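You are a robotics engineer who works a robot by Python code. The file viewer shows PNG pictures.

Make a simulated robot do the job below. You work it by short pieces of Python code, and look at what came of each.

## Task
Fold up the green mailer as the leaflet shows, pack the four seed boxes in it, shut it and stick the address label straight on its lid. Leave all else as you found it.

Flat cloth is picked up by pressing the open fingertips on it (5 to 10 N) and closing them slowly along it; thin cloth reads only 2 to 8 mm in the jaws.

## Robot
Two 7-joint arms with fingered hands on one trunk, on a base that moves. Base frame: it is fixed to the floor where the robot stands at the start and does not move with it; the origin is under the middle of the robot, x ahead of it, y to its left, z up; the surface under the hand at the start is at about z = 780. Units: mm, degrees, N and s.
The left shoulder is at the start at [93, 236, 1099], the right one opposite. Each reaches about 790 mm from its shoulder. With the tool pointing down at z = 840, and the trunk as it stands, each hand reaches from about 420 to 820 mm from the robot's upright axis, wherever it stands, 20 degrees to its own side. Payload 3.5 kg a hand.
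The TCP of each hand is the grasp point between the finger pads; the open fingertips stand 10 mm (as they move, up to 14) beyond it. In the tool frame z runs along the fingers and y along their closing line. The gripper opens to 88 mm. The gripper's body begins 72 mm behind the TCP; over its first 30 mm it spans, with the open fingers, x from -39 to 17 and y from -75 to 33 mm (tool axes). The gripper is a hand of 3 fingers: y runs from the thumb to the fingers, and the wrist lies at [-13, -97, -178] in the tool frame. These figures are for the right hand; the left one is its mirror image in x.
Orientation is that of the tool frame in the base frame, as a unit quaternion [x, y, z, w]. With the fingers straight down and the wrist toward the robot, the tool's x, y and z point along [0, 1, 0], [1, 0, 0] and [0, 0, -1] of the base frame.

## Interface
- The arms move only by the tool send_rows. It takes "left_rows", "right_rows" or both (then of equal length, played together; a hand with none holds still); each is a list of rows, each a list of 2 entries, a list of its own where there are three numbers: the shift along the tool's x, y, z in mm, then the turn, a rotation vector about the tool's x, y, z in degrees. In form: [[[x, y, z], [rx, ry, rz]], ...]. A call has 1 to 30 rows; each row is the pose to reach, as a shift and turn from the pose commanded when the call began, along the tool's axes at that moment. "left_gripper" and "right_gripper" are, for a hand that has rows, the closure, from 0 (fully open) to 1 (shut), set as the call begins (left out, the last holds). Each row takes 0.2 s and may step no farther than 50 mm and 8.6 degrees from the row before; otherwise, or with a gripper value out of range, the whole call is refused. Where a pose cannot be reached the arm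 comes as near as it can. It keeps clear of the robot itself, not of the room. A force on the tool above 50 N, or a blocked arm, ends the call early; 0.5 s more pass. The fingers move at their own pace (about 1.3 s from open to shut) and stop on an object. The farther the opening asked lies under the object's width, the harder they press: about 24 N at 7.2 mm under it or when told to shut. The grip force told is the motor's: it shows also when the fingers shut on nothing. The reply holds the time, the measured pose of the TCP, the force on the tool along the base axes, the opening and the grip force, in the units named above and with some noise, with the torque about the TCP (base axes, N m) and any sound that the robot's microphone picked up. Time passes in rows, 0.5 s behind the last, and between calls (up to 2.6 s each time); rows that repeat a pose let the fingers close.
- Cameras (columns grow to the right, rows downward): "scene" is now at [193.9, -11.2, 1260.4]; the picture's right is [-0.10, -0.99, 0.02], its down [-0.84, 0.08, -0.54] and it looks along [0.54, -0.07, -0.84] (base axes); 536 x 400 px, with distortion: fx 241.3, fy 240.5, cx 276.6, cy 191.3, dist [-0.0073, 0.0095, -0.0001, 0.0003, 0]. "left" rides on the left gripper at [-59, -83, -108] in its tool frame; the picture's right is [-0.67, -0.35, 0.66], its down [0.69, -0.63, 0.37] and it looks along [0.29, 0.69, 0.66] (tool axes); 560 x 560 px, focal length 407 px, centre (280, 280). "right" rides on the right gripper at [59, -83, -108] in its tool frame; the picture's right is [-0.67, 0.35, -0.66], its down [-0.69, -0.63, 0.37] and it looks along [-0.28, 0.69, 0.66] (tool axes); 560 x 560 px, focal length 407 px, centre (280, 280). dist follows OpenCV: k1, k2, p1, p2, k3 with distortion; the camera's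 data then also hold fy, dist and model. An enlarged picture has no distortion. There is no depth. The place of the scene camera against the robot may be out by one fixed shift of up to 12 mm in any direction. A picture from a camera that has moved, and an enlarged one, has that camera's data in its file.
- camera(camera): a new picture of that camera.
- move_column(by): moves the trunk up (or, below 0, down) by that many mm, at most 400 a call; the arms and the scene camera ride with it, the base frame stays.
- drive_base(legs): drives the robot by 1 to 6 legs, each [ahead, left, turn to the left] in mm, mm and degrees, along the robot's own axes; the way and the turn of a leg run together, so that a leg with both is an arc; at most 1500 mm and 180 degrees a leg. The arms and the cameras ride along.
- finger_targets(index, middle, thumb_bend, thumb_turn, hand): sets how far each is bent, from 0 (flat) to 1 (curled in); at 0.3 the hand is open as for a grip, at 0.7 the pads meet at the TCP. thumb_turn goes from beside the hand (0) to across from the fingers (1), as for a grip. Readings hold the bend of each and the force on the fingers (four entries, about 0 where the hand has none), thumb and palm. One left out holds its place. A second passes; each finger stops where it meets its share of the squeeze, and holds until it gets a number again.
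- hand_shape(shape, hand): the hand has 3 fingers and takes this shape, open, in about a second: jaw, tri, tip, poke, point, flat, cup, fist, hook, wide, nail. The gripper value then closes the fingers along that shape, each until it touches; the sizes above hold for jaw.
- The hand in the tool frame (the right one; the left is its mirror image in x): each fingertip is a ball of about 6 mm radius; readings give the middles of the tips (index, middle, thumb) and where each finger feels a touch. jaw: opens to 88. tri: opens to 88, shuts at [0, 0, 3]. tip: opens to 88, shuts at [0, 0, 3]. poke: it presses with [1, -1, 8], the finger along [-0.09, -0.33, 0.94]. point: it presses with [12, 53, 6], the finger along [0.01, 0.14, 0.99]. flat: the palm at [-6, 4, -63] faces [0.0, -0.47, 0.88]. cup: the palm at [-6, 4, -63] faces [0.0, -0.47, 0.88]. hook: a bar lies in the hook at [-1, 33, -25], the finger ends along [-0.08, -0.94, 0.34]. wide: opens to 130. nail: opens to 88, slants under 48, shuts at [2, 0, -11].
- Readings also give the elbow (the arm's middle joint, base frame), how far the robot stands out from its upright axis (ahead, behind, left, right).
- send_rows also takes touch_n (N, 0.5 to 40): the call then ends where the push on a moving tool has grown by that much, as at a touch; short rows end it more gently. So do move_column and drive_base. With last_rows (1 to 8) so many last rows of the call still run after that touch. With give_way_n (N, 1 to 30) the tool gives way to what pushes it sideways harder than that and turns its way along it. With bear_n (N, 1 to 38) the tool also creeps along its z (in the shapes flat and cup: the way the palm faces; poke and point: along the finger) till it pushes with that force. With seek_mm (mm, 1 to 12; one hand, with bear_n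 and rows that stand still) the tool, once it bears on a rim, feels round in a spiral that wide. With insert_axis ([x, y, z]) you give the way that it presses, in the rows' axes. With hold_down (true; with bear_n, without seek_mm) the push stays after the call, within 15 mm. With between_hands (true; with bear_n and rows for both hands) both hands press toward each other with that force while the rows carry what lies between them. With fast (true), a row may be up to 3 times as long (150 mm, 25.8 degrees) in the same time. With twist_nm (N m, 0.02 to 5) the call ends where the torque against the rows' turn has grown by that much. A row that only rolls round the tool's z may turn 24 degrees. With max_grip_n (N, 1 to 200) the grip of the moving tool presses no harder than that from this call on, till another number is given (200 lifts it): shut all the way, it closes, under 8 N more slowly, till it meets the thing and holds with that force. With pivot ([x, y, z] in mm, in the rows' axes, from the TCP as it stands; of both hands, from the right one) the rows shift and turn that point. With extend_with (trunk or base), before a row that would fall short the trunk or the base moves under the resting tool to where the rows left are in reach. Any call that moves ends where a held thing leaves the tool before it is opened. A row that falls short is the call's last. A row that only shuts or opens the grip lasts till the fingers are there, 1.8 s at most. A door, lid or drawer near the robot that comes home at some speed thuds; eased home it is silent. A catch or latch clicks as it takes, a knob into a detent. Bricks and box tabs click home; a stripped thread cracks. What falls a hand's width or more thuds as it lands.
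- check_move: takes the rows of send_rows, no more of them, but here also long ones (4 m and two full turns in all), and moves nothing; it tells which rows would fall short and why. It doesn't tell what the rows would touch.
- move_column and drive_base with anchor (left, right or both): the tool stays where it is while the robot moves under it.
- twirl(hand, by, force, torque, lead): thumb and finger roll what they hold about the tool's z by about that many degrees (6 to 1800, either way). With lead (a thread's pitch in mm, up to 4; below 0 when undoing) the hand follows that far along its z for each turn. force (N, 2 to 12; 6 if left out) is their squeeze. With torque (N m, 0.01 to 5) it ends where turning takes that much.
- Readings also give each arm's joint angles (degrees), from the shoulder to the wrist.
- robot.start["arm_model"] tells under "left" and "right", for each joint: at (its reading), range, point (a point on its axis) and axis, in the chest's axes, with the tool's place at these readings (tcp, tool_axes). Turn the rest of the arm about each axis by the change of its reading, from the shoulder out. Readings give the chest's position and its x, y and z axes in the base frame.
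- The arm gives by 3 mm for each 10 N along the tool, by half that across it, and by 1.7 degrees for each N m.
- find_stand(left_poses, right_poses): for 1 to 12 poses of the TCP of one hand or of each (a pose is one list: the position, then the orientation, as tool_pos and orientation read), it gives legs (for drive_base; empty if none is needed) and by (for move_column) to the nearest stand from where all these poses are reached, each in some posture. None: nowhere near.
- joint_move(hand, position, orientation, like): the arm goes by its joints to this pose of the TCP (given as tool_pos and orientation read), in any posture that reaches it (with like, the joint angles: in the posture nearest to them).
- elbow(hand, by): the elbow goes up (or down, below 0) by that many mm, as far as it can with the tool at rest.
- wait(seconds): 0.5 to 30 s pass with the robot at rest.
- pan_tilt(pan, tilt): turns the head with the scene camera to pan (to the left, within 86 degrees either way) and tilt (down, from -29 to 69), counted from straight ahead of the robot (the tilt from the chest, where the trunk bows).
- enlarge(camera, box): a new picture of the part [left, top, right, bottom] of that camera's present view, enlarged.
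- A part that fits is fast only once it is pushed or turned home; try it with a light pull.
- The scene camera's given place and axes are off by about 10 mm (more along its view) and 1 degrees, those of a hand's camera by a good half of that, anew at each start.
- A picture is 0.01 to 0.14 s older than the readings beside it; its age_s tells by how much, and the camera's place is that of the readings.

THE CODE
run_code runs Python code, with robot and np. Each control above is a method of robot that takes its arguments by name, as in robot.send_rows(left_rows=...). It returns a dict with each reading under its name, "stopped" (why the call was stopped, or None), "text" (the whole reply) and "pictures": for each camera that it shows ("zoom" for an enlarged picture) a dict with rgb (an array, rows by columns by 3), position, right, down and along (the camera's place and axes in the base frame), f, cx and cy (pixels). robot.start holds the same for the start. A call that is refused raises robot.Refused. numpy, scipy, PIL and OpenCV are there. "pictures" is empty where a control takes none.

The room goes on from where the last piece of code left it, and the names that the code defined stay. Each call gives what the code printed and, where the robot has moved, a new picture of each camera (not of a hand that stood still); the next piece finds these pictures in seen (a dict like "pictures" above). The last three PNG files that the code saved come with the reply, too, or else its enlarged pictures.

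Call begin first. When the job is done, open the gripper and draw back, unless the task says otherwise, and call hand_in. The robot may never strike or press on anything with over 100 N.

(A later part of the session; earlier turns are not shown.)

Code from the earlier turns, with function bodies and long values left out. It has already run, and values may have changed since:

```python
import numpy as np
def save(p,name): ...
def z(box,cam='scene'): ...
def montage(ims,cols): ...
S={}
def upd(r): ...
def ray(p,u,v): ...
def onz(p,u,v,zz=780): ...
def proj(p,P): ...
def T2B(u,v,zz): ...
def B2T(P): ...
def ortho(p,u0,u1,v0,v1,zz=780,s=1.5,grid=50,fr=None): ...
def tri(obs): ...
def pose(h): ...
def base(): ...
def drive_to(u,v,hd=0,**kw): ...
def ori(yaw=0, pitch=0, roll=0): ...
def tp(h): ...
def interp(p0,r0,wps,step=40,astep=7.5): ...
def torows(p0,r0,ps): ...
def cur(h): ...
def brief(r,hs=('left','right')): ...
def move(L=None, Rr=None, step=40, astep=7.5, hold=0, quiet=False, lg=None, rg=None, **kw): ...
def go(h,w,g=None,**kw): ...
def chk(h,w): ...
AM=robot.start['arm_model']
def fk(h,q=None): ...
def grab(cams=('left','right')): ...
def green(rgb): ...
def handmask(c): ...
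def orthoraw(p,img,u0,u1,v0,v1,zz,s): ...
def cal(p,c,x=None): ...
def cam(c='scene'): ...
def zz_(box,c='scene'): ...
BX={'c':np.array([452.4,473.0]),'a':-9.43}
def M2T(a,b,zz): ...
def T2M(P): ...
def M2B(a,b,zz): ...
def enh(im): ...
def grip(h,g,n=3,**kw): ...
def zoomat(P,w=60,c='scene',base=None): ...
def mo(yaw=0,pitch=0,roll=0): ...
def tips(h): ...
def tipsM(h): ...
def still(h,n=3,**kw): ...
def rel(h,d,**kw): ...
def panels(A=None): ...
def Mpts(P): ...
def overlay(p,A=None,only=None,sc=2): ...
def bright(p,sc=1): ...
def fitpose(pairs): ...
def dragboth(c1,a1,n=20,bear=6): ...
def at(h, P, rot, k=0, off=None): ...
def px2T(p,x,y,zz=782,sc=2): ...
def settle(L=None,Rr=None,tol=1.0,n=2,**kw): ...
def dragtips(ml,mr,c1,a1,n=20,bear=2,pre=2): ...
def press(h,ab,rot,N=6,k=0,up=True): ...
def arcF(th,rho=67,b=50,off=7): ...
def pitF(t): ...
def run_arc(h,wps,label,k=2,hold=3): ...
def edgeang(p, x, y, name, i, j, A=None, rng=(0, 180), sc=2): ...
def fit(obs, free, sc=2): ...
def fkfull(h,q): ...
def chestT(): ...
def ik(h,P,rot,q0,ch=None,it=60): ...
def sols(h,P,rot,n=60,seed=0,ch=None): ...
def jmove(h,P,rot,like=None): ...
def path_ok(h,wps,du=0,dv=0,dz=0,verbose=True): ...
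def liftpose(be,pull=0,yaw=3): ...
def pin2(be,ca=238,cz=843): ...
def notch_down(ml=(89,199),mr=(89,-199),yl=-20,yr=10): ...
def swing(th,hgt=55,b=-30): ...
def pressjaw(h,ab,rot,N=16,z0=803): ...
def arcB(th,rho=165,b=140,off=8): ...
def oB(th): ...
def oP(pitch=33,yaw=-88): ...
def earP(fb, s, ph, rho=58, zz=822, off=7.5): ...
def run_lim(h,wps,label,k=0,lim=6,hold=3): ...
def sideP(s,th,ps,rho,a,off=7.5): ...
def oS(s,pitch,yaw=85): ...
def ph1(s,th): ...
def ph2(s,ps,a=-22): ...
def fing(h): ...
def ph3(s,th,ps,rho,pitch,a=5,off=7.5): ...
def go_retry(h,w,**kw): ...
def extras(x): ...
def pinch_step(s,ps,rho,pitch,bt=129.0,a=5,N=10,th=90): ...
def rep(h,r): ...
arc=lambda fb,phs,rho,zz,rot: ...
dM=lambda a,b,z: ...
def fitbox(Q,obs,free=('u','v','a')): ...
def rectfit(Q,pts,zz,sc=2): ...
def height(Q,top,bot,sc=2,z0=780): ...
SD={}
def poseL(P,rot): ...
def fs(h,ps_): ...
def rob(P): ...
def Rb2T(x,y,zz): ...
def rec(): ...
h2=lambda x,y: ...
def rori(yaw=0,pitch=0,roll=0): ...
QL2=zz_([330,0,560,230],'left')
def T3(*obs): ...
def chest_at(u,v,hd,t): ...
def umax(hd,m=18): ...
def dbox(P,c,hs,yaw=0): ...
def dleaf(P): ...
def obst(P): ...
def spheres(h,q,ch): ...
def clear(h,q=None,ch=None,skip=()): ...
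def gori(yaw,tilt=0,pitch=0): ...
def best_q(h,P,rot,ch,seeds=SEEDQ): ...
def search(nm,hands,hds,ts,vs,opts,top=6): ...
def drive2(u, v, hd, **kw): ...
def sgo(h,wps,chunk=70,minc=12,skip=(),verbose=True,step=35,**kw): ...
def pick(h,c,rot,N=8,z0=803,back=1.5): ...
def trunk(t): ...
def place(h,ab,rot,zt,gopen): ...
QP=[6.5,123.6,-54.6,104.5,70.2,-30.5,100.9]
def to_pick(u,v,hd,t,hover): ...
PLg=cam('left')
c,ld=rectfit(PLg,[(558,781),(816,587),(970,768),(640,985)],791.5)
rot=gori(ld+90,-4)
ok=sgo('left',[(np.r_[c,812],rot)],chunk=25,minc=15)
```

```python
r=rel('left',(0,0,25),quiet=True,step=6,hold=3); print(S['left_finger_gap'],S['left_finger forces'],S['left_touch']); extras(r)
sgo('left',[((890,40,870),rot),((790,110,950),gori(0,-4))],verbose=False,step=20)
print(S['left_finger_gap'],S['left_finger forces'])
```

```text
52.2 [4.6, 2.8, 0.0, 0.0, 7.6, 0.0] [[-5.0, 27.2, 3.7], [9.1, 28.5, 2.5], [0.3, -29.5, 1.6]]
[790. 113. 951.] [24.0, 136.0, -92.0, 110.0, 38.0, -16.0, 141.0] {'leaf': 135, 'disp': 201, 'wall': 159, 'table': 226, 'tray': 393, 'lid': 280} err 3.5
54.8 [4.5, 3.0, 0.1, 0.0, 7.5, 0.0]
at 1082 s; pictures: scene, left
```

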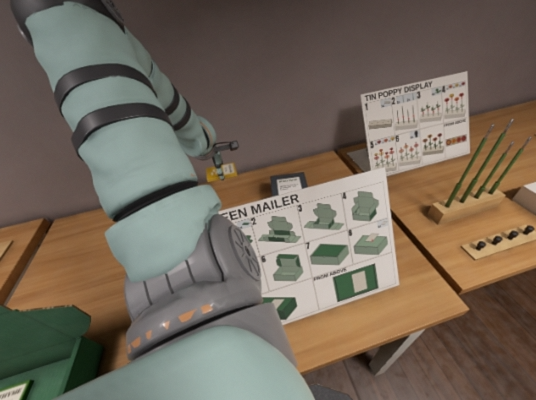

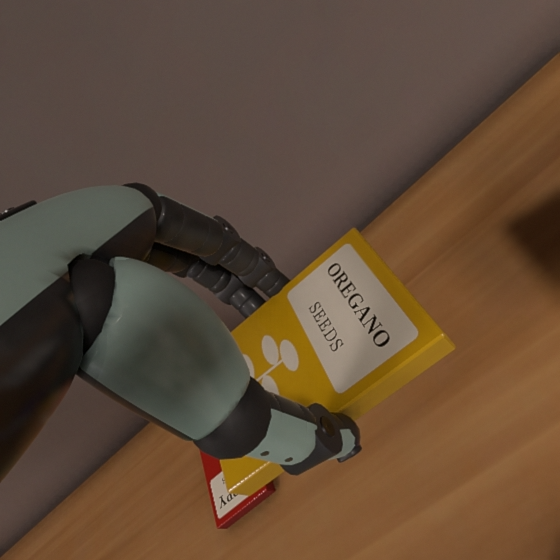

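```python
def to_place(rotf,ab):
    trunk(-440); print(clear('left'))
    drive2(-150,480,0); print(tp('left')[0].round(),S['left_finger_gap'],S['left_joint angles'])
    upd(robot.pan_tilt(pan=8,tilt=50))
def over(wps):
    if sgo('left',wps,chunk=130,verbose=False,step=30):
        trunk(-248); print(clear('left'),S['left_joint angles'],S['left_finger_gap'])
to_place(None,None)
rotp=gori(BX['a']-90,-4)
over([((260,900,1140),gori(0,-4)),((290,700,1120),gori(-60,-4)),(M2T(-20,42,1100),rotp)])
Q2=zoomat(M2T(0,0,840),110); save(overlay(Q2),'c.png')
```

```text
trunk None [-440.0, 15.0] [ 792.  114. 1137.] [-171. -237. 1196.]
{'leaf': 250, 'disp': 372, 'wall': 158, 'table': 413, 'tray': 524, 'lid': 384}
drive None (array([-151.28066107,  486.77605897]), np.float64(2.6000000000000014))
[ -38. 1205. 1137.] 51.9 [19.4, 131.6, -84.8, 107.7, 55.1, -22.0, 126.3]
[ 360.  631. 1100.] [62.0, 38.0, -53.0, 66.0, 130.0, -90.0, -36.0] {'leaf': 465, 'disp': 758, 'wall': 553, 'table': 378, 'tray': 298, 'lid': 109} err 2.4
trunk None [-248.0, 207.0] [360. 631. 912.] [ 196.  204. 1006.]
{'leaf': 431, 'disp': 698, 'wall': 553, 'table': 189, 'tray': 109, 'lid': 30} [60.4, 42.4, -43.8, 79.5, 124.8, -93.4, -25.7] 52.5
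at 1109 s; pictures: scene, right, left, c.png
```

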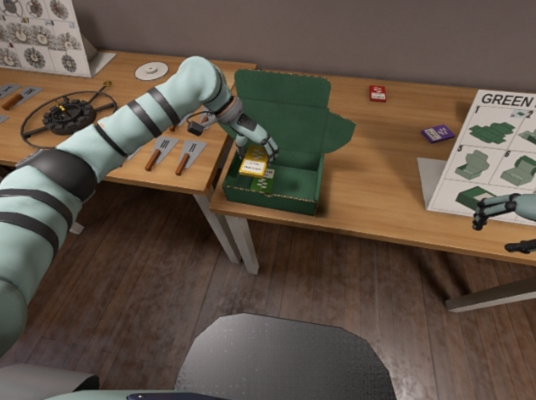

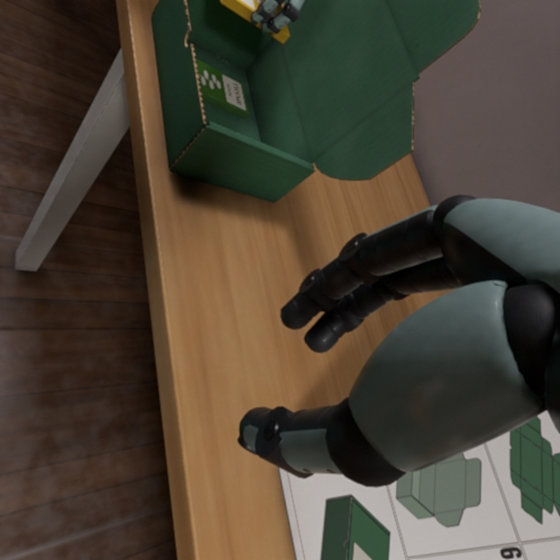

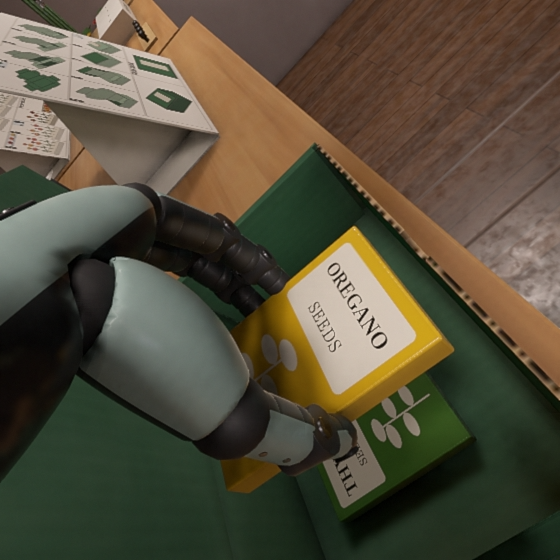

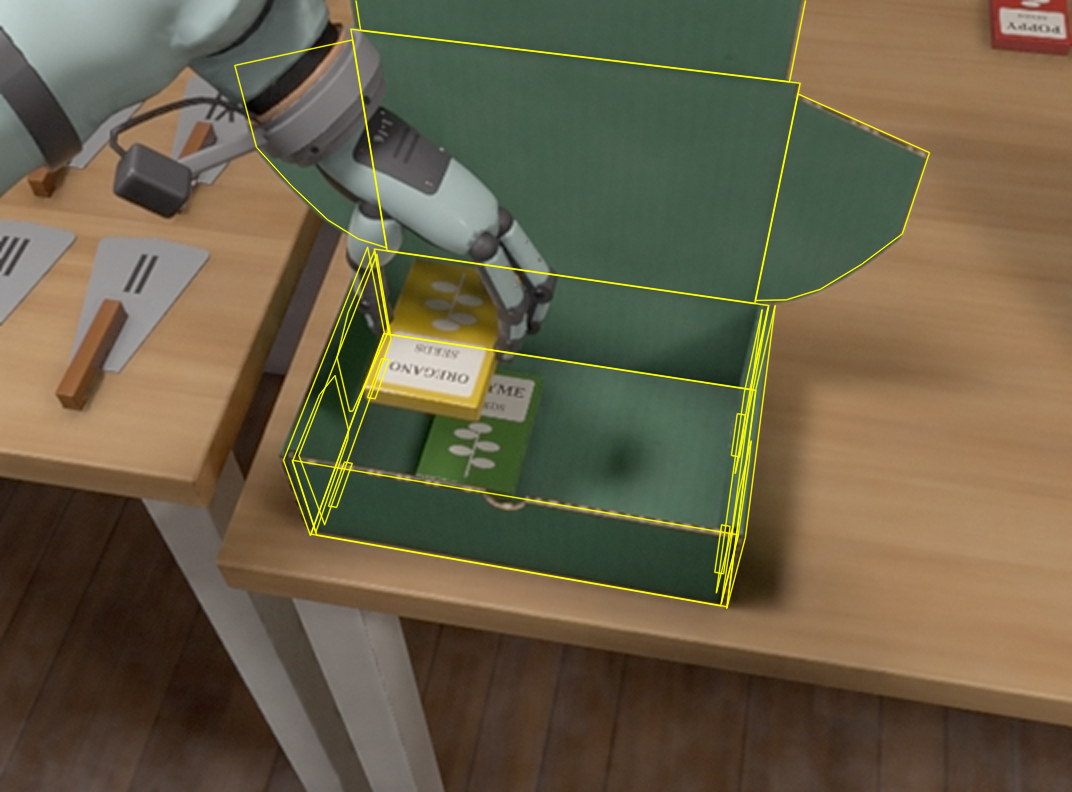

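```python
rotp=gori(BX['a']-86,-2)
go('left',[(M2T(-10,-42,900),rotp)],quiet=True,step=25); print(clear('left'))
place('left',(7,-42),rotp,794,0.27)
Q2=zoomat(M2T(0,0,820),100); save(overlay(Q2),'c.png')
```

```text
{'leaf': 346, 'disp': 620, 'wall': 558, 'table': 175, 'tray': 95, 'lid': 29}
touch [[5.7, -71.4, 791.6], [20.2, -70.6, 791.0], [5.9, -5.8, 792.7]] True [0.1 0.6 0.5]
    stopped in row 8 (left hand) the force on the tool changed by as much as was asked; the commanded pose now lies on the row's line, as far along as the tool got
gap 64.4
at 1123 s; pictures: scene, left, c.png
```

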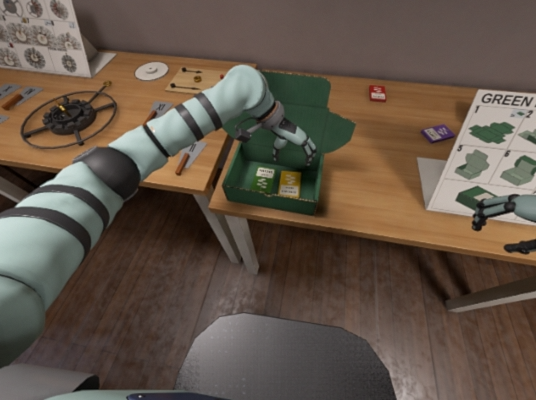

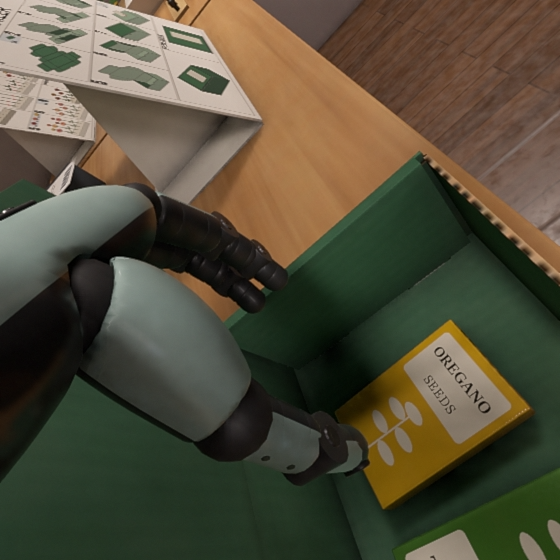

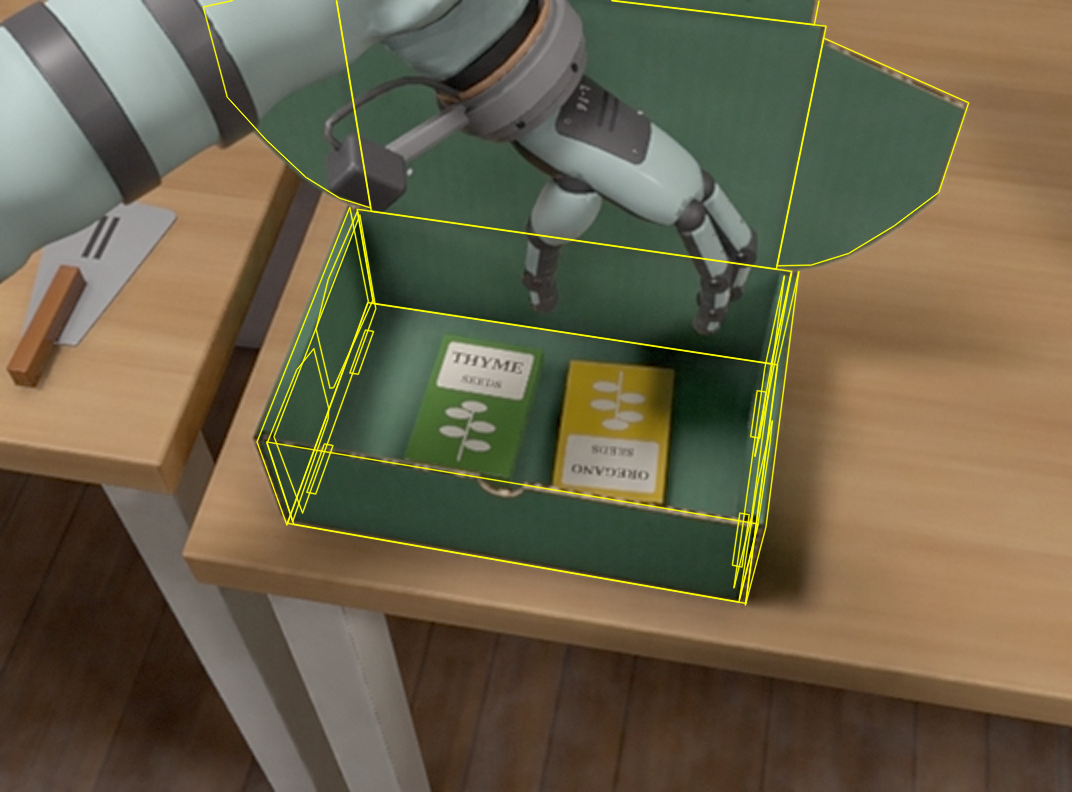

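```python
print('strut foot',px2T(QL2,445,562,783),px2T(QL2,745,460,783))
def dleaf(P):
    def poly(Vt,v0,v1):
        Vt=np.array(Vt,float); X=P[:,[0,2]]; ds=[]; ins=np.ones(len(P),bool); n=len(Vt)
        for i in range(n):
            a,b=Vt[i],Vt[(i+1)%n]; e=b-a; t=np.clip((X-a)@e/(e@e),0,1); ds.append(np.linalg.norm(X-a-t[:,None]*e,axis=1)); ins&=(e[0]*(X-a)[:,1]-e[1]*(X-a)[:,0])<0
        d2=np.min(ds,0)*np.where(ins,-1,1); dv=np.maximum(P[:,1]-v1,v0-P[:,1])
        return np.hypot(np.maximum(d2,0),np.maximum(dv,0))+np.minimum(np.maximum(d2,dv),0)
    return np.minimum(poly([(368,780),(521,1045),(530,1042),(378,780)],-252,180),poly([(368,780),(521,1043),(530,1040),(562,780)],-190,115))
c,ld=SD['chive']; out=[]
for hd in(-30,-50,-70,-85):
  for t in(-170,-250):
    for v in(50,130,210,290,370):
      ch=chest_at(umax(hd,22),v,hd,t)
      for dy,tilt in((0,0),(0,-8),(-90,0),(-90,8)):
        for q0 in([20,90,-40,90,110,-40,0],[40,70,-40,80,125,-80,-50],[0,80,0,90,130,-40,-20]):
          q,ok,pts=ik('left',np.r_[c,790],gori(ld+dy,tilt),q0,ch,it=50)
          if not ok: continue
          cl=clear('left',q,ch); rg=np.array(AM['left']['range']); m=np.minimum(q-rg[:,0],rg[:,1]-q).min()
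          out.append((min(min(cl.values()),1.5*m),hd,t,v,round(ld+dy),tilt,q.round().tolist(),cl))
out.sort(key=lambda x:-x[0])
for x in out[:25]: print(x)
```

```text
strut foot [551.98850028  99.04661993] [452.75180378  99.06443162]
(np.float64(45.41658505087524), -50, -250, 130, -151, 8, [28.0, 58.0, -15.0, 57.0, 134.0, -111.0, -84.0], {'leaf': 49, 'disp': 91, 'wall': 184, 'table': 65, 'tray': 178, 'lid': 54})
(np.float64(42.7216565166121), -85, -250, 290, -151, 8, [-24.0, 62.0, 20.0, 78.0, 136.0, -88.0, -82.0], {'leaf': 82, 'disp': 91, 'wall': 184, 'table': 65, 'tray': 190, 'lid': 47})
(42, -70, -250, 210, -151, 8, [-5.0, 65.0, 6.0, 72.0, 136.0, -97.0, -83.0], {'leaf': 82, 'disp': 91, 'wall': 184, 'table': 65, 'tray': 176, 'lid': 42})
(np.float64(41.490219711127665), -70, -250, 290, -151, 0, [19.0, 63.0, -12.0, 58.0, 136.0, -104.0, -73.0], {'leaf': 85, 'disp': 80, 'wall': 172, 'table': 65, 'tray': 190, 'lid': 45})
(np.float64(39.98841204261862), -85, -250, 210, -151, 8, [-37.0, 57.0, 29.0, 82.0, 137.0, -92.0, -87.0], {'leaf': 78, 'disp': 91, 'wall': 184, 'table': 65, 'tray': 196, 'lid': 63})
(np.float64(39.79101014362925), -50, -250, 210, -151, 8, [43.0, 56.0, -35.0, 49.0, 137.0, -101.0, -87.0], {'leaf': 66, 'disp': 91, 'wall': 185, 'table': 65, 'tray': 186, 'lid': 43})
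(np.float64(38.45004354888417), -85, -250, 370, -151, 0, [0.0, 67.0, 1.0, 63.0, 138.0, -95.0, -72.0], {'leaf': 88, 'disp': 80, 'wall': 172, 'table': 65, 'tray': 196, 'lid': 44})
(np.float64(38.05266107468128), -30, -170, 130, -151, 8, [63.0, 47.0, -32.0, 51.0, 139.0, -122.0, -72.0], {'leaf': 57, 'disp': 91, 'wall': 184, 'table': 65, 'tray': 144, 'lid': 42})
(38, -50, -250, 210, -151, 8, [40.0, 51.0, -22.0, 48.0, 130.0, -108.0, -83.0], {'leaf': 62, 'disp': 91, 'wall': 184, 'table': 65, 'tray': 173, 'lid': 38})
(np.float64(37.7786229530698), -70, -250, 130, -151, 8, [-19.0, 63.0, 17.0, 74.0, 139.0, -101.0, -88.0], {'leaf': 61, 'disp': 91, 'wall': 184, 'table': 65, 'tray': 191, 'lid': 57})
(np.float64(37.68397419841864), -50, -250, 210, -151, 8, [43.0, 56.0, -37.0, 49.0, 139.0, -100.0, -87.0], {'leaf': 66, 'disp': 91, 'wall': 184, 'table': 65, 'tray': 188, 'lid': 45})
(37, -50, -250, 130, -61, -8, [14.0, 83.0, -39.0, 90.0, 109.0, -26.0, -9.0], {'leaf': 37, 'disp': 88, 'wall': 267, 'table': 64, 'tray': 207, 'lid': 41})
(37, -70, -170, 290, -61, -8, [-1.0, 117.0, -39.0, 109.0, 110.0, 4.0, 10.0], {'leaf': 37, 'disp': 88, 'wall': 267, 'table': 64, 'tray': 209, 'lid': 85})
(37, -70, -250, 210, -61, -8, [-24.0, 96.0, -21.0, 99.0, 107.0, -1.0, -3.0], {'leaf': 37, 'disp': 88, 'wall': 267, 'table': 64, 'tray': 269, 'lid': 118})
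(37, -70, -250, 290, -61, -8, [7.0, 92.0, -43.0, 96.0, 66.0, -12.0, 45.0], {'leaf': 37, 'disp': 88, 'wall': 267, 'table': 64, 'tray': 253, 'lid': 73})
(37, -70, -250, 290, -61, -8, [4.0, 91.0, -38.0, 96.0, 70.0, -14.0, 41.0], {'leaf': 37, 'disp': 88, 'wall': 267, 'table': 64, 'tray': 248, 'lid': 68})
(37, -70, -250, 370, -151, 0, [39.0, 56.0, -21.0, 40.0, 132.0, -106.0, -74.0], {'leaf': 75, 'disp': 80, 'wall': 173, 'table': 65, 'tray': 188, 'lid': 37})
(np.float64(36.941376437896565), -70, -250, 210, -151, 0, [2.0, 67.0, -1.0, 67.0, 139.0, -104.0, -76.0], {'leaf': 73, 'disp': 80, 'wall': 172, 'table': 65, 'tray': 198, 'lid': 63})
(np.float64(36.57697788533237), -85, -250, 370, -61, -8, [15.0, 103.0, -69.0, 101.0, 140.0, 14.0, -24.0], {'leaf': 37, 'disp': 88, 'wall': 267, 'table': 64, 'tray': 267, 'lid': 111})
(np.float64(36.227287387974314), -85, -250, 290, -151, 0, [-19.0, 66.0, 14.0, 73.0, 140.0, -94.0, -76.0], {'leaf': 88, 'disp': 80, 'wall': 172, 'table': 65, 'tray': 211, 'lid': 67})
(36, -50, -170, 130, -61, -8, [5.0, 104.0, -28.0, 104.0, 127.0, -19.0, -16.0], {'leaf': 36, 'disp': 88, 'wall': 267, 'table': 64, 'tray': 225, 'lid': 60})
(36, -50, -170, 130, -61, -8, [3.0, 103.0, -26.0, 103.0, 126.0, -20.0, -15.0], {'leaf': 36, 'disp': 88, 'wall': 267, 'table': 64, 'tray': 224, 'lid': 59})
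(36, -50, -250, 50, -61, -8, [-5.0, 87.0, -26.0, 89.0, 133.0, -26.0, -36.0], {'leaf': 36, 'disp': 88, 'wall': 267, 'table': 64, 'tray': 230, 'lid': 78})
(36, -50, -250, 50, -61, -8, [-5.0, 87.0, -25.0, 89.0, 132.0, -26.0, -35.0], {'leaf': 36, 'disp': 88, 'wall': 267, 'table': 64, 'tray': 229, 'lid': 77})
(36, -50, -250, 50, -61, -8, [-11.0, 78.0, -10.0, 88.0, 118.0, -36.0, -24.0], {'leaf': 36, 'disp': 88, 'wall': 267, 'table': 64, 'tray': 197, 'lid': 39})
at 1123 s; pictures: none, as the robot has not moved
```

```python
to_pick(50,200,-64,-250,((740,230),ori(-40,0)))
upd(robot.hand_shape(shape='wide',hand='left'))
for g in(0,0.15,0.3):
    grip('left',g,4); print(g,S['left_finger_gap'],S['left_fingertips'])
grip('left',0.12,3); print(S['left_finger_gap'],S['left_fingertips'])
```

```text
trunk None [-440.0, 14.0] [ 359.  632. 1100.] [ 198.  204. 1197.]
[  91. 1161. 1139.] [-7.0, 127.0, -45.0, 105.0, 70.0, -29.0, 108.0] {'leaf': 860, 'disp': 1165, 'wall': 856, 'table': 452, 'tray': 532, 'lid': 490} err 2.5
q [-6.6, 126.6, -44.8, 104.8, 70.3, -29.2, 107.7] [  6. 123. -53. 105.  73. -35. 103.] True
drive None (array([  2.7474424 , 206.21506143]), np.float64(-64.19999999999999))
[ 696.  230. 1140.] [-6.0, 129.0, -52.0, 103.0, 45.0, 6.0, 84.0] {'leaf': 203, 'disp': 416, 'wall': 254, 'table': 417, 'tray': 444, 'lid': 285} err 0.7
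pred {'leaf': 96, 'disp': 245, 'wall': 201, 'table': 188, 'tray': 303, 'lid': 189}
0 130.1 [[-5.8, 70.2, -13.0], [10.6, 71.3, -10.6], [0.0, -70.9, -13.7]]
0.15 110.4 [[-5.2, 60.6, -5.4], [9.6, 61.7, -2.4], [-0.3, -60.7, -4.9]]
0.3 90.5 [[-4.5, 51.2, 0.3], [8.7, 50.9, 2.3], [0.8, -51.8, 1.3]]
114.3 [[-5.2, 62.8, -6.3], [8.4, 62.8, -4.1], [-0.5, -64.2, -7.6]]
at 1155 s; pictures: scene, right, left
```

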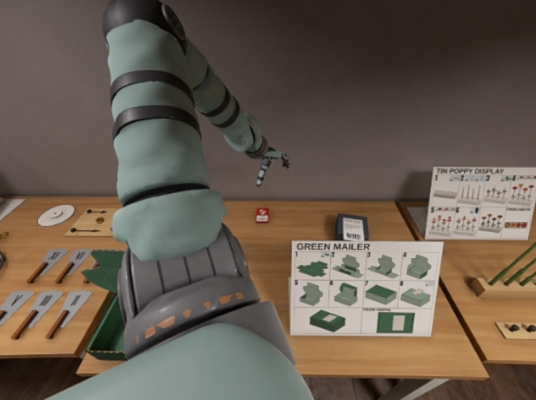

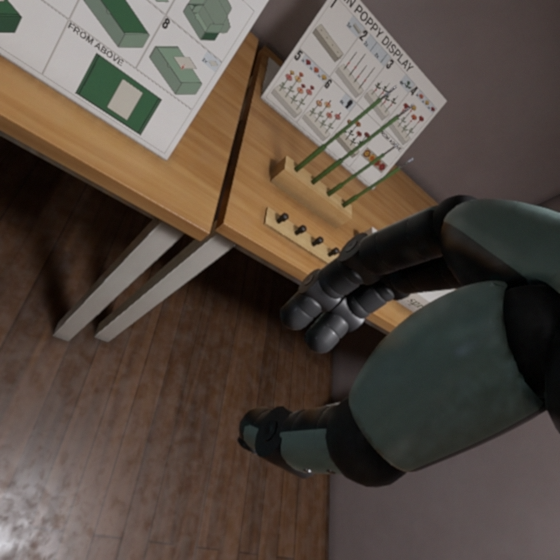

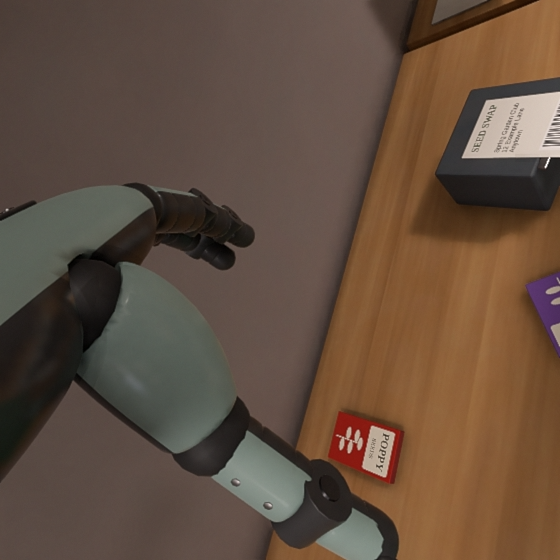

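```python
drive2(48,base()[0][1],base()[1]); print('umax',umax(base()[1],0))
trunk(-250); print(clear('left'))
c,ld=SD['chive']; rot=gori(ld,-5); grip('left',0.2,3)
sgo('left',[(np.r_[c+[25,15],900],rot),(np.r_[c+[10,5],855],rot)],chunk=40,minc=20)
PLg=cam('left'); save(bright(PLg,2),'a.png'); print(S['left_fingertips'])
```

```text
drive None (array([ 44.95950533, 203.20977555]), np.float64(-64.5))
umax 70.10568298537709
trunk None [-250.0, 204.0] [741. 231. 950.] [ -79. -221. 1009.]
{'leaf': 99, 'disp': 282, 'wall': 209, 'table': 228, 'tray': 305, 'lid': 187}
[730. 202. 937.] [12.0, 129.0, -66.0, 107.0, 56.0, 9.0, 66.0] {'leaf': 83, 'disp': 251, 'wall': 218, 'table': 214, 'tray': 303, 'lid': 183} err 1.9
[717. 174. 924.] [8.0, 126.0, -59.0, 107.0, 52.0, 9.0, 67.0] {'leaf': 69, 'disp': 220, 'wall': 229, 'table': 200, 'tray': 302, 'lid': 179} err 1.6
[707. 144. 914.] [-2.0, 124.0, -47.0, 106.0, 44.0, 10.0, 72.0] {'leaf': 60, 'disp': 189, 'wall': 238, 'table': 190, 'tray': 301, 'lid': 176} err 2.1
[698. 116. 898.] [-18.0, 121.0, -29.0, 102.0, 34.0, 11.0, 80.0] {'leaf': 59, 'disp': 158, 'wall': 246, 'table': 174, 'tray': 300, 'lid': 171} err 2.3
[688. 113. 877.] [-23.0, 115.0, -22.0, 103.0, 31.0, 6.0, 80.0] {'leaf': 60, 'disp': 140, 'wall': 256, 'table': 154, 'tray': 300, 'lid': 155} err 1.6
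[680. 105. 856.] [-54.0, 124.0, 1.0, 101.0, 86.0, 14.0, 29.0] {'leaf': 47, 'disp': 120, 'wall': 263, 'table': 131, 'tray': 302, 'lid': 175} err 1.9
[[-5.4, 57.1, -1.5], [8.5, 58.0, -1.2], [0.4, -59.2, -2.9]]
at 1167 s; pictures: scene, right, left, a.png
```

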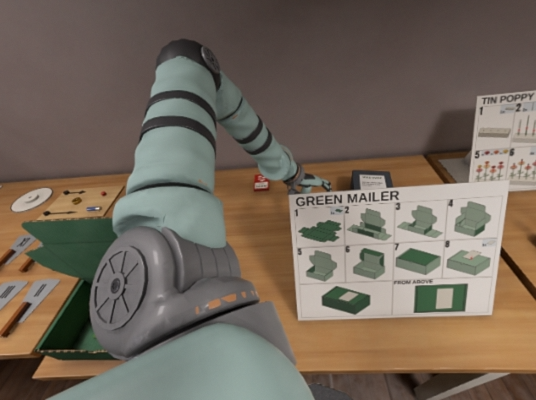

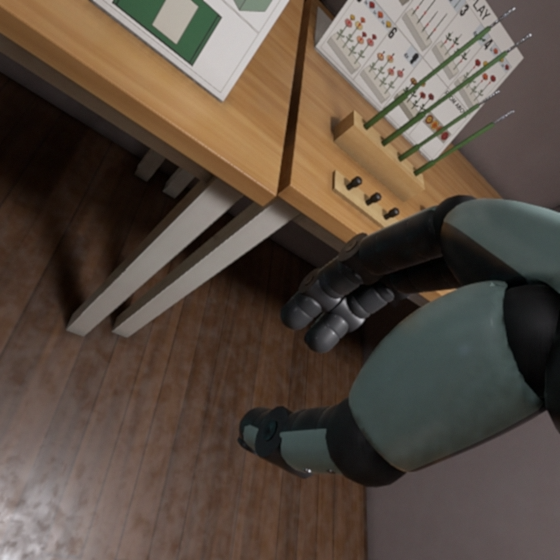

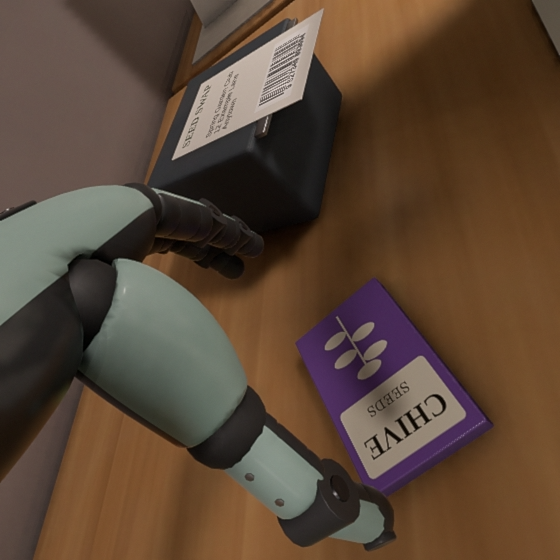

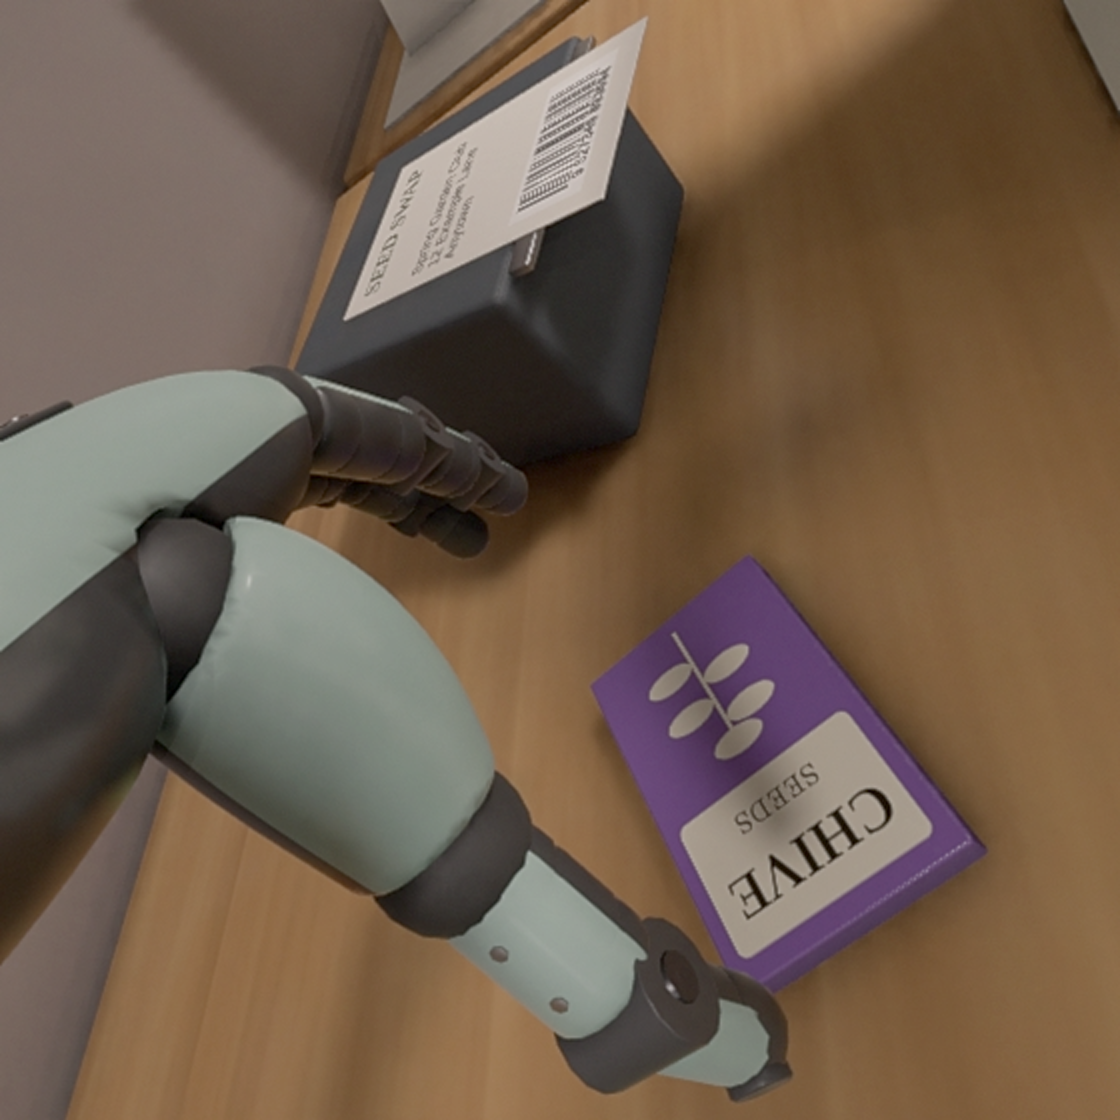

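```python
PL_lab1=PLg
A_=[px2T(PLg,*p,791.5) for p in[(590,685),(750,555),(974,840)]]; print(A_,np.linalg.norm(A_[0]-A_[1]),np.linalg.norm(A_[2]-A_[1]))
c=(A_[0]+A_[2])/2; e=A_[1]-A_[2]; ld=np.degrees(np.arctan2(e[1],e[0])); print(c,ld); SD['chive']=(c,ld)
rot=gori(ld,-3)
ok=sgo('left',[(np.r_[c,808],rot)],chunk=16,minc=12,step=10)
if ok:
    pick('left',c,rot,z0=799,back=4.5); print(clear('left'),S['left_joint angles'])
```

```text
[array([722.51086282,  74.42987363]), array([671.75530422,  47.66823615]), array([630.48952232, 123.34032386])] 57.378671726312234 86.19239881727275
[676.50019257  98.88509874] -61.395319072297404
[680. 104. 844.] [-62.0, 125.0, 7.0, 100.0, 91.0, 16.0, 23.0] {'leaf': 43, 'disp': 112, 'wall': 265, 'table': 121, 'tray': 305, 'lid': 178} err 1.0
[678. 100. 832.] [-67.0, 131.0, 6.0, 98.0, 94.0, 22.0, 22.0] {'leaf': 38, 'disp': 103, 'wall': 267, 'table': 108, 'tray': 306, 'lid': 188} err 2.3
[677. 101. 830.] [-66.0, 139.0, -2.0, 98.0, 96.0, 33.0, 22.0] {'leaf': 39, 'disp': 103, 'wall': 266, 'table': 107, 'tray': 305, 'lid': 199} err 10.5
    left hand out of reach, approached as far as the arm can row 1 (row 1: joint 1 at its end (1 is at the shoulder); short by 5.0 mm and 0.0 degrees)
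[678. 103. 830.] [-66.0, 139.0, -3.0, 98.0, 96.0, 33.0, 22.0] {'leaf': 39, 'disp': 103, 'wall': 266, 'table': 107, 'tray': 304, 'lid': 198} err 22.7
    left hand out of reach, approached as far as the arm can row 1 (row 1: joint 1 at its end (1 is at the shoulder); short by 7.0 mm and 0.0 degrees)
ABORT
at 1170 s; pictures: scene, left
```

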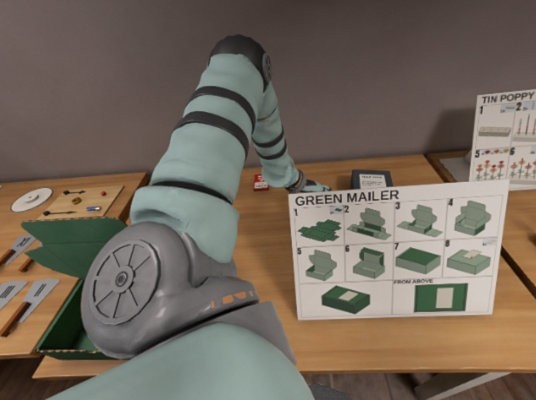

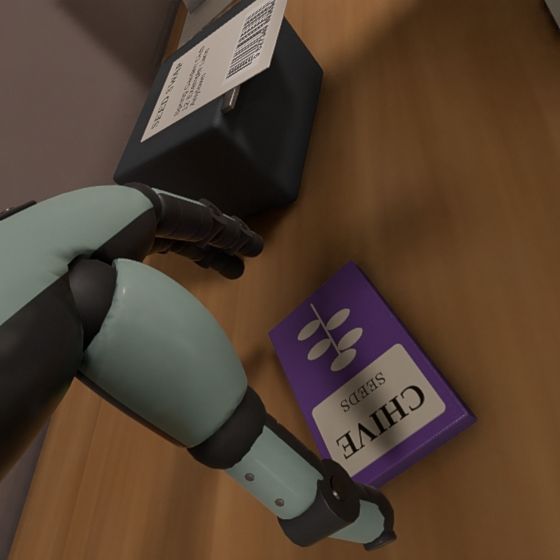

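```python
sgo('left',[(np.r_[c+[5,3],900],rot)],chunk=35,minc=12,step=12)
b_=base()
for t in(-200,-170):
    ch=chest_at(*b_[0],b_[1],t); q=np.array(S['left_joint angles'])
    for zz in(900-(250+t)*1.04,790):
        q,ok,pts=ik('left',np.r_[c,zz],rot,q,ch,it=100); print(t,round(zz),ok,q.round(),clear('left',q,ch),pts[3].round())
```

```text
[682.  99. 867.] [-51.0, 132.0, -8.0, 102.0, 92.0, 22.0, 25.0] {'leaf': 41, 'disp': 121, 'wall': 265, 'table': 143, 'tray': 303, 'lid': 195} err 3.8
[682. 102. 899.] [-35.0, 134.0, -21.0, 106.0, 82.0, 20.0, 37.0] {'leaf': 40, 'disp': 147, 'wall': 265, 'table': 177, 'tray': 300, 'lid': 199} err 1.4
-200 848 True [-26. 134. -29. 110.  87.  23.  30.] {'leaf': 34, 'disp': 105, 'wall': 269, 'table': 123, 'tray': 266, 'lid': 172} [ 538.  263. 1280.]
-200 790 True [-50. 118.   1. 103. 105.  11.   5.] {'leaf': 28, 'disp': 82, 'wall': 269, 'table': 65, 'tray': 268, 'lid': 141} [ 563.  313. 1214.]
-170 817 True [-21. 135. -34. 112.  87.  25.  27.] {'leaf': 31, 'disp': 90, 'wall': 269, 'table': 91, 'tray': 248, 'lid': 158} [ 540.  255. 1252.]
-170 790 True [-24. 128. -28. 110.  93.  20.  19.] {'leaf': 28, 'disp': 82, 'wall': 269, 'table': 65, 'tray': 248, 'lid': 144} [ 554.  273. 1226.]
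at 1172 s; pictures: scene, left
```

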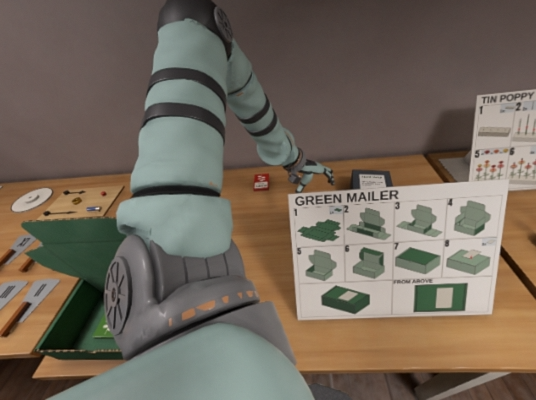

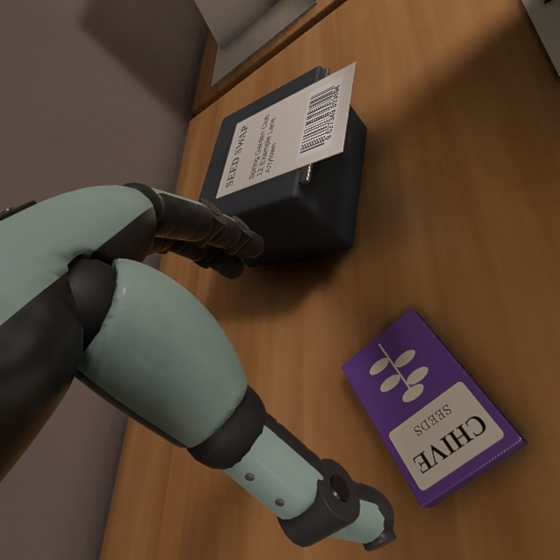

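```python
PL_lab2=cam('left')
trunk(-210); print(clear('left'),S['left_joint angles']); trunk(-172); print(clear('left'),S['left_joint angles'])
ok=min(clear('left').values())>12 and sgo('left',[(np.r_[c,806],rot)],chunk=16,minc=12,step=10)
if ok:
    pick('left',c,rot,z0=799,back=4.5); print(clear('left'),S['left_joint angles'])
```

```text
trunk None [-210.0, 244.0] [681. 104. 861.] [ -79. -220.  968.]
{'leaf': 44, 'disp': 121, 'wall': 266, 'table': 136, 'tray': 271, 'lid': 159} [-8.9, 124.3, -37.0, 109.9, 72.2, 8.6, 42.6]
trunk None [-172.0, 282.0] [682. 104. 823.] [ -79. -220.  929.]
{'leaf': 40, 'disp': 101, 'wall': 265, 'table': 101, 'tray': 252, 'lid': 135} [10.3, 125.0, -53.7, 113.2, 69.8, 8.6, 42.4]
[678. 101. 813.] [17.0, 122.0, -58.0, 114.0, 77.0, 5.0, 35.0] {'leaf': 35, 'disp': 95, 'wall': 269, 'table': 91, 'tray': 253, 'lid': 130} err 2.0
[675. 100. 807.] [21.0, 121.0, -62.0, 114.0, 97.0, 5.0, 14.0] {'leaf': 31, 'disp': 91, 'wall': 271, 'table': 83, 'tray': 255, 'lid': 127} err 2.0
touch [[699.4, 45.6, 787.4], [712.0, 51.5, 786.4], [649.0, 150.6, 789.1]] True
tips [[700.9, 46.1, 792.1], [713.5, 52.1, 791.1], [649.4, 150.6, 792.9]]
gap 79.3 [5.3, 2.2, 0.0, 0.1, 7.1, 0.0] [[695.4, 58.0, 786.8], [707.5, 64.4, 787.6], [652.3, 145.0, 791.1]] [ 0.2 -0.3  1.4]
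{'leaf': 31, 'disp': 87, 'wall': 269, 'table': 67, 'tray': 252, 'lid': 122} [17.8, 118.8, -60.1, 112.9, 109.1, 5.6, 0.9]
at 1182 s; pictures: scene, right, left
```

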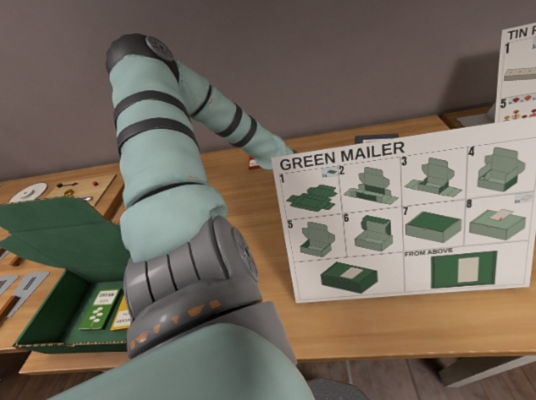

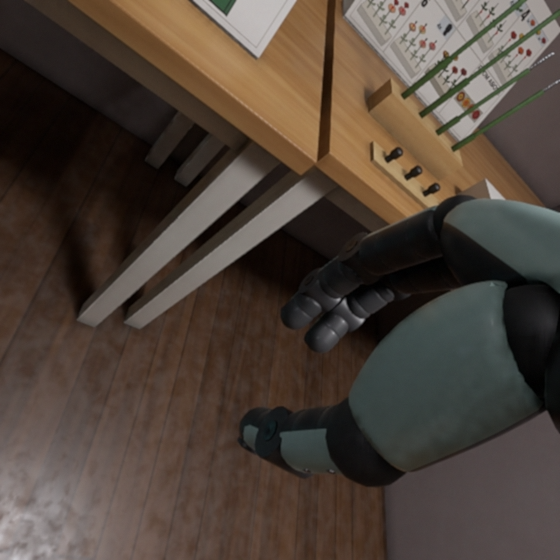

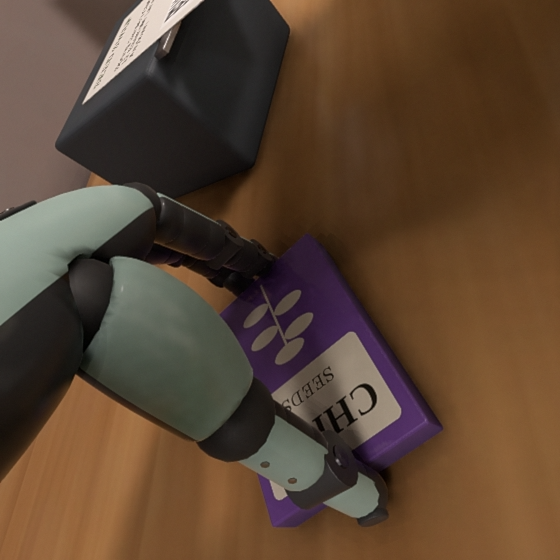

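```python
p0,r0=tp('left')
r=rel('left',(0,0,10),quiet=True,step=4,hold=2); print(S['left_finger_gap'],S['left_finger forces'],S['left_touch'],S['left_fingertips']); extras(r)
rot2=gori(-68,-3)
ok=sgo('left',[((730,135,p0[2]+12),rot),((790,175,p0[2]+12),rot2)],chunk=35,minc=12,step=15)
print(S['left_finger_gap'],S['left_finger forces'])
```

```text
78.9 [5.3, 2.2, 0.0, 0.0, 7.5, 0.0] [[-4.7, 41.0, -1.2], [8.9, 41.4, 3.4], [-1.0, -47.1, -0.3]] [[-4.6, 44.5, 4.3], [9.1, 45.2, 4.2], [-0.9, -51.3, 1.0]]
[704. 118. 801.] [7.0, 120.0, -53.0, 106.0, 58.0, 12.0, 50.0] {'leaf': 64, 'disp': 111, 'wall': 243, 'table': 80, 'tray': 253, 'lid': 128} err 1.0
[731. 137. 803.] [-1.0, 120.0, -48.0, 100.0, 46.0, 18.0, 60.0] {'leaf': 94, 'disp': 131, 'wall': 217, 'table': 80, 'tray': 251, 'lid': 127} err 1.8
[749. 146. 801.] [-8.0, 118.0, -43.0, 93.0, 34.0, 24.0, 66.0] {'leaf': 111, 'disp': 144, 'wall': 199, 'table': 79, 'tray': 250, 'lid': 124} err 3.0
[770. 159. 805.] [-11.0, 116.0, -40.0, 86.0, 24.0, 31.0, 71.0] {'leaf': 112, 'disp': 162, 'wall': 177, 'table': 82, 'tray': 250, 'lid': 118} err 3.3
[791. 177. 802.] [-13.0, 112.0, -37.0, 77.0, 11.0, 38.0, 75.0] {'leaf': 108, 'disp': 181, 'wall': 154, 'table': 79, 'tray': 250, 'lid': 105} err 2.0
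76.8 [4.1, 2.4, 0.1, 0.0, 6.4, 0.1]
at 1188 s; pictures: scene, left
```

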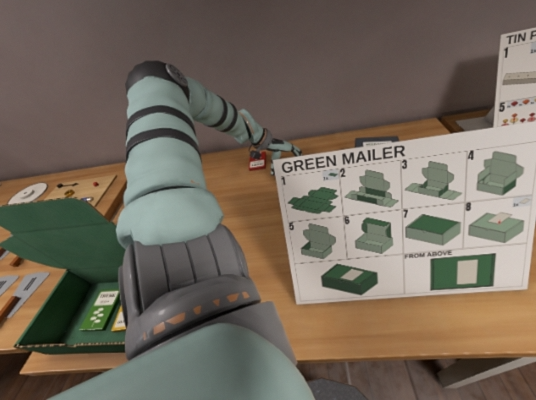

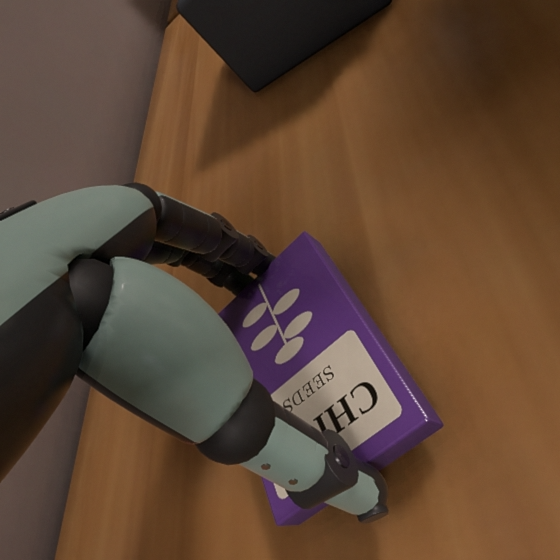

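```python
def setdown(h,gopen,up=50):
    p,rr=tp(h); r=upd(robot.send_rows(**{h+'_rows':torows(p,rr,interp(p,rr,[(p+[0,0,-20],rr)],2))},touch_n=1.5))
    print('touch',tips(h).round(1).tolist(),r['stopped'] is not None)
    r=grip(h,gopen,4); extras(r); r=rel(h,(0,0,up),quiet=True,step=15); extras(r)
setdown('left',0.2,70)
ok=sgo('left',[((780,175,900),gori(-25,0)),((785,175,865),gori(20,0))],chunk=50,minc=15)
upd(robot.hand_shape(shape='jaw',hand='left')); grip('left',0.2,3)
PLg=cam('left'); save(bright(PLg,2),'a.png')
```

```text
touch [[802.5, 133.1, 788.7], [815.2, 138.0, 788.8], [770.3, 224.8, 790.3]] True
[786. 175. 875.] [-6.0, 130.0, -52.0, 91.0, 39.0, 32.0, 73.0] {'leaf': 131, 'disp': 203, 'wall': 162, 'table': 152, 'tray': 251, 'lid': 147} err 2.0
[784. 175. 887.] [-3.0, 135.0, -54.0, 99.0, 53.0, 19.0, 79.0] {'leaf': 126, 'disp': 209, 'wall': 165, 'table': 165, 'tray': 251, 'lid': 156} err 0.7
[779. 174. 900.] [2.0, 138.0, -54.0, 105.0, 66.0, 2.0, 86.0] {'leaf': 113, 'disp': 211, 'wall': 170, 'table': 177, 'tray': 252, 'lid': 160} err 1.7
[783. 177. 886.] [11.0, 133.0, -54.0, 107.0, 69.0, -20.0, 101.0] {'leaf': 98, 'disp': 184, 'wall': 168, 'table': 165, 'tray': 254, 'lid': 152} err 3.1
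[783. 174. 878.] [9.0, 130.0, -47.0, 107.0, 78.0, -37.0, 115.0] {'leaf': 87, 'disp': 160, 'wall': 170, 'table': 155, 'tray': 253, 'lid': 147} err 1.3
[786. 177. 866.] [6.0, 125.0, -39.0, 104.0, 86.0, -54.0, 128.0] {'leaf': 83, 'disp': 141, 'wall': 169, 'table': 142, 'tray': 253, 'lid': 139} err 2.3
at 1202 s; pictures: scene, left, a.png
```

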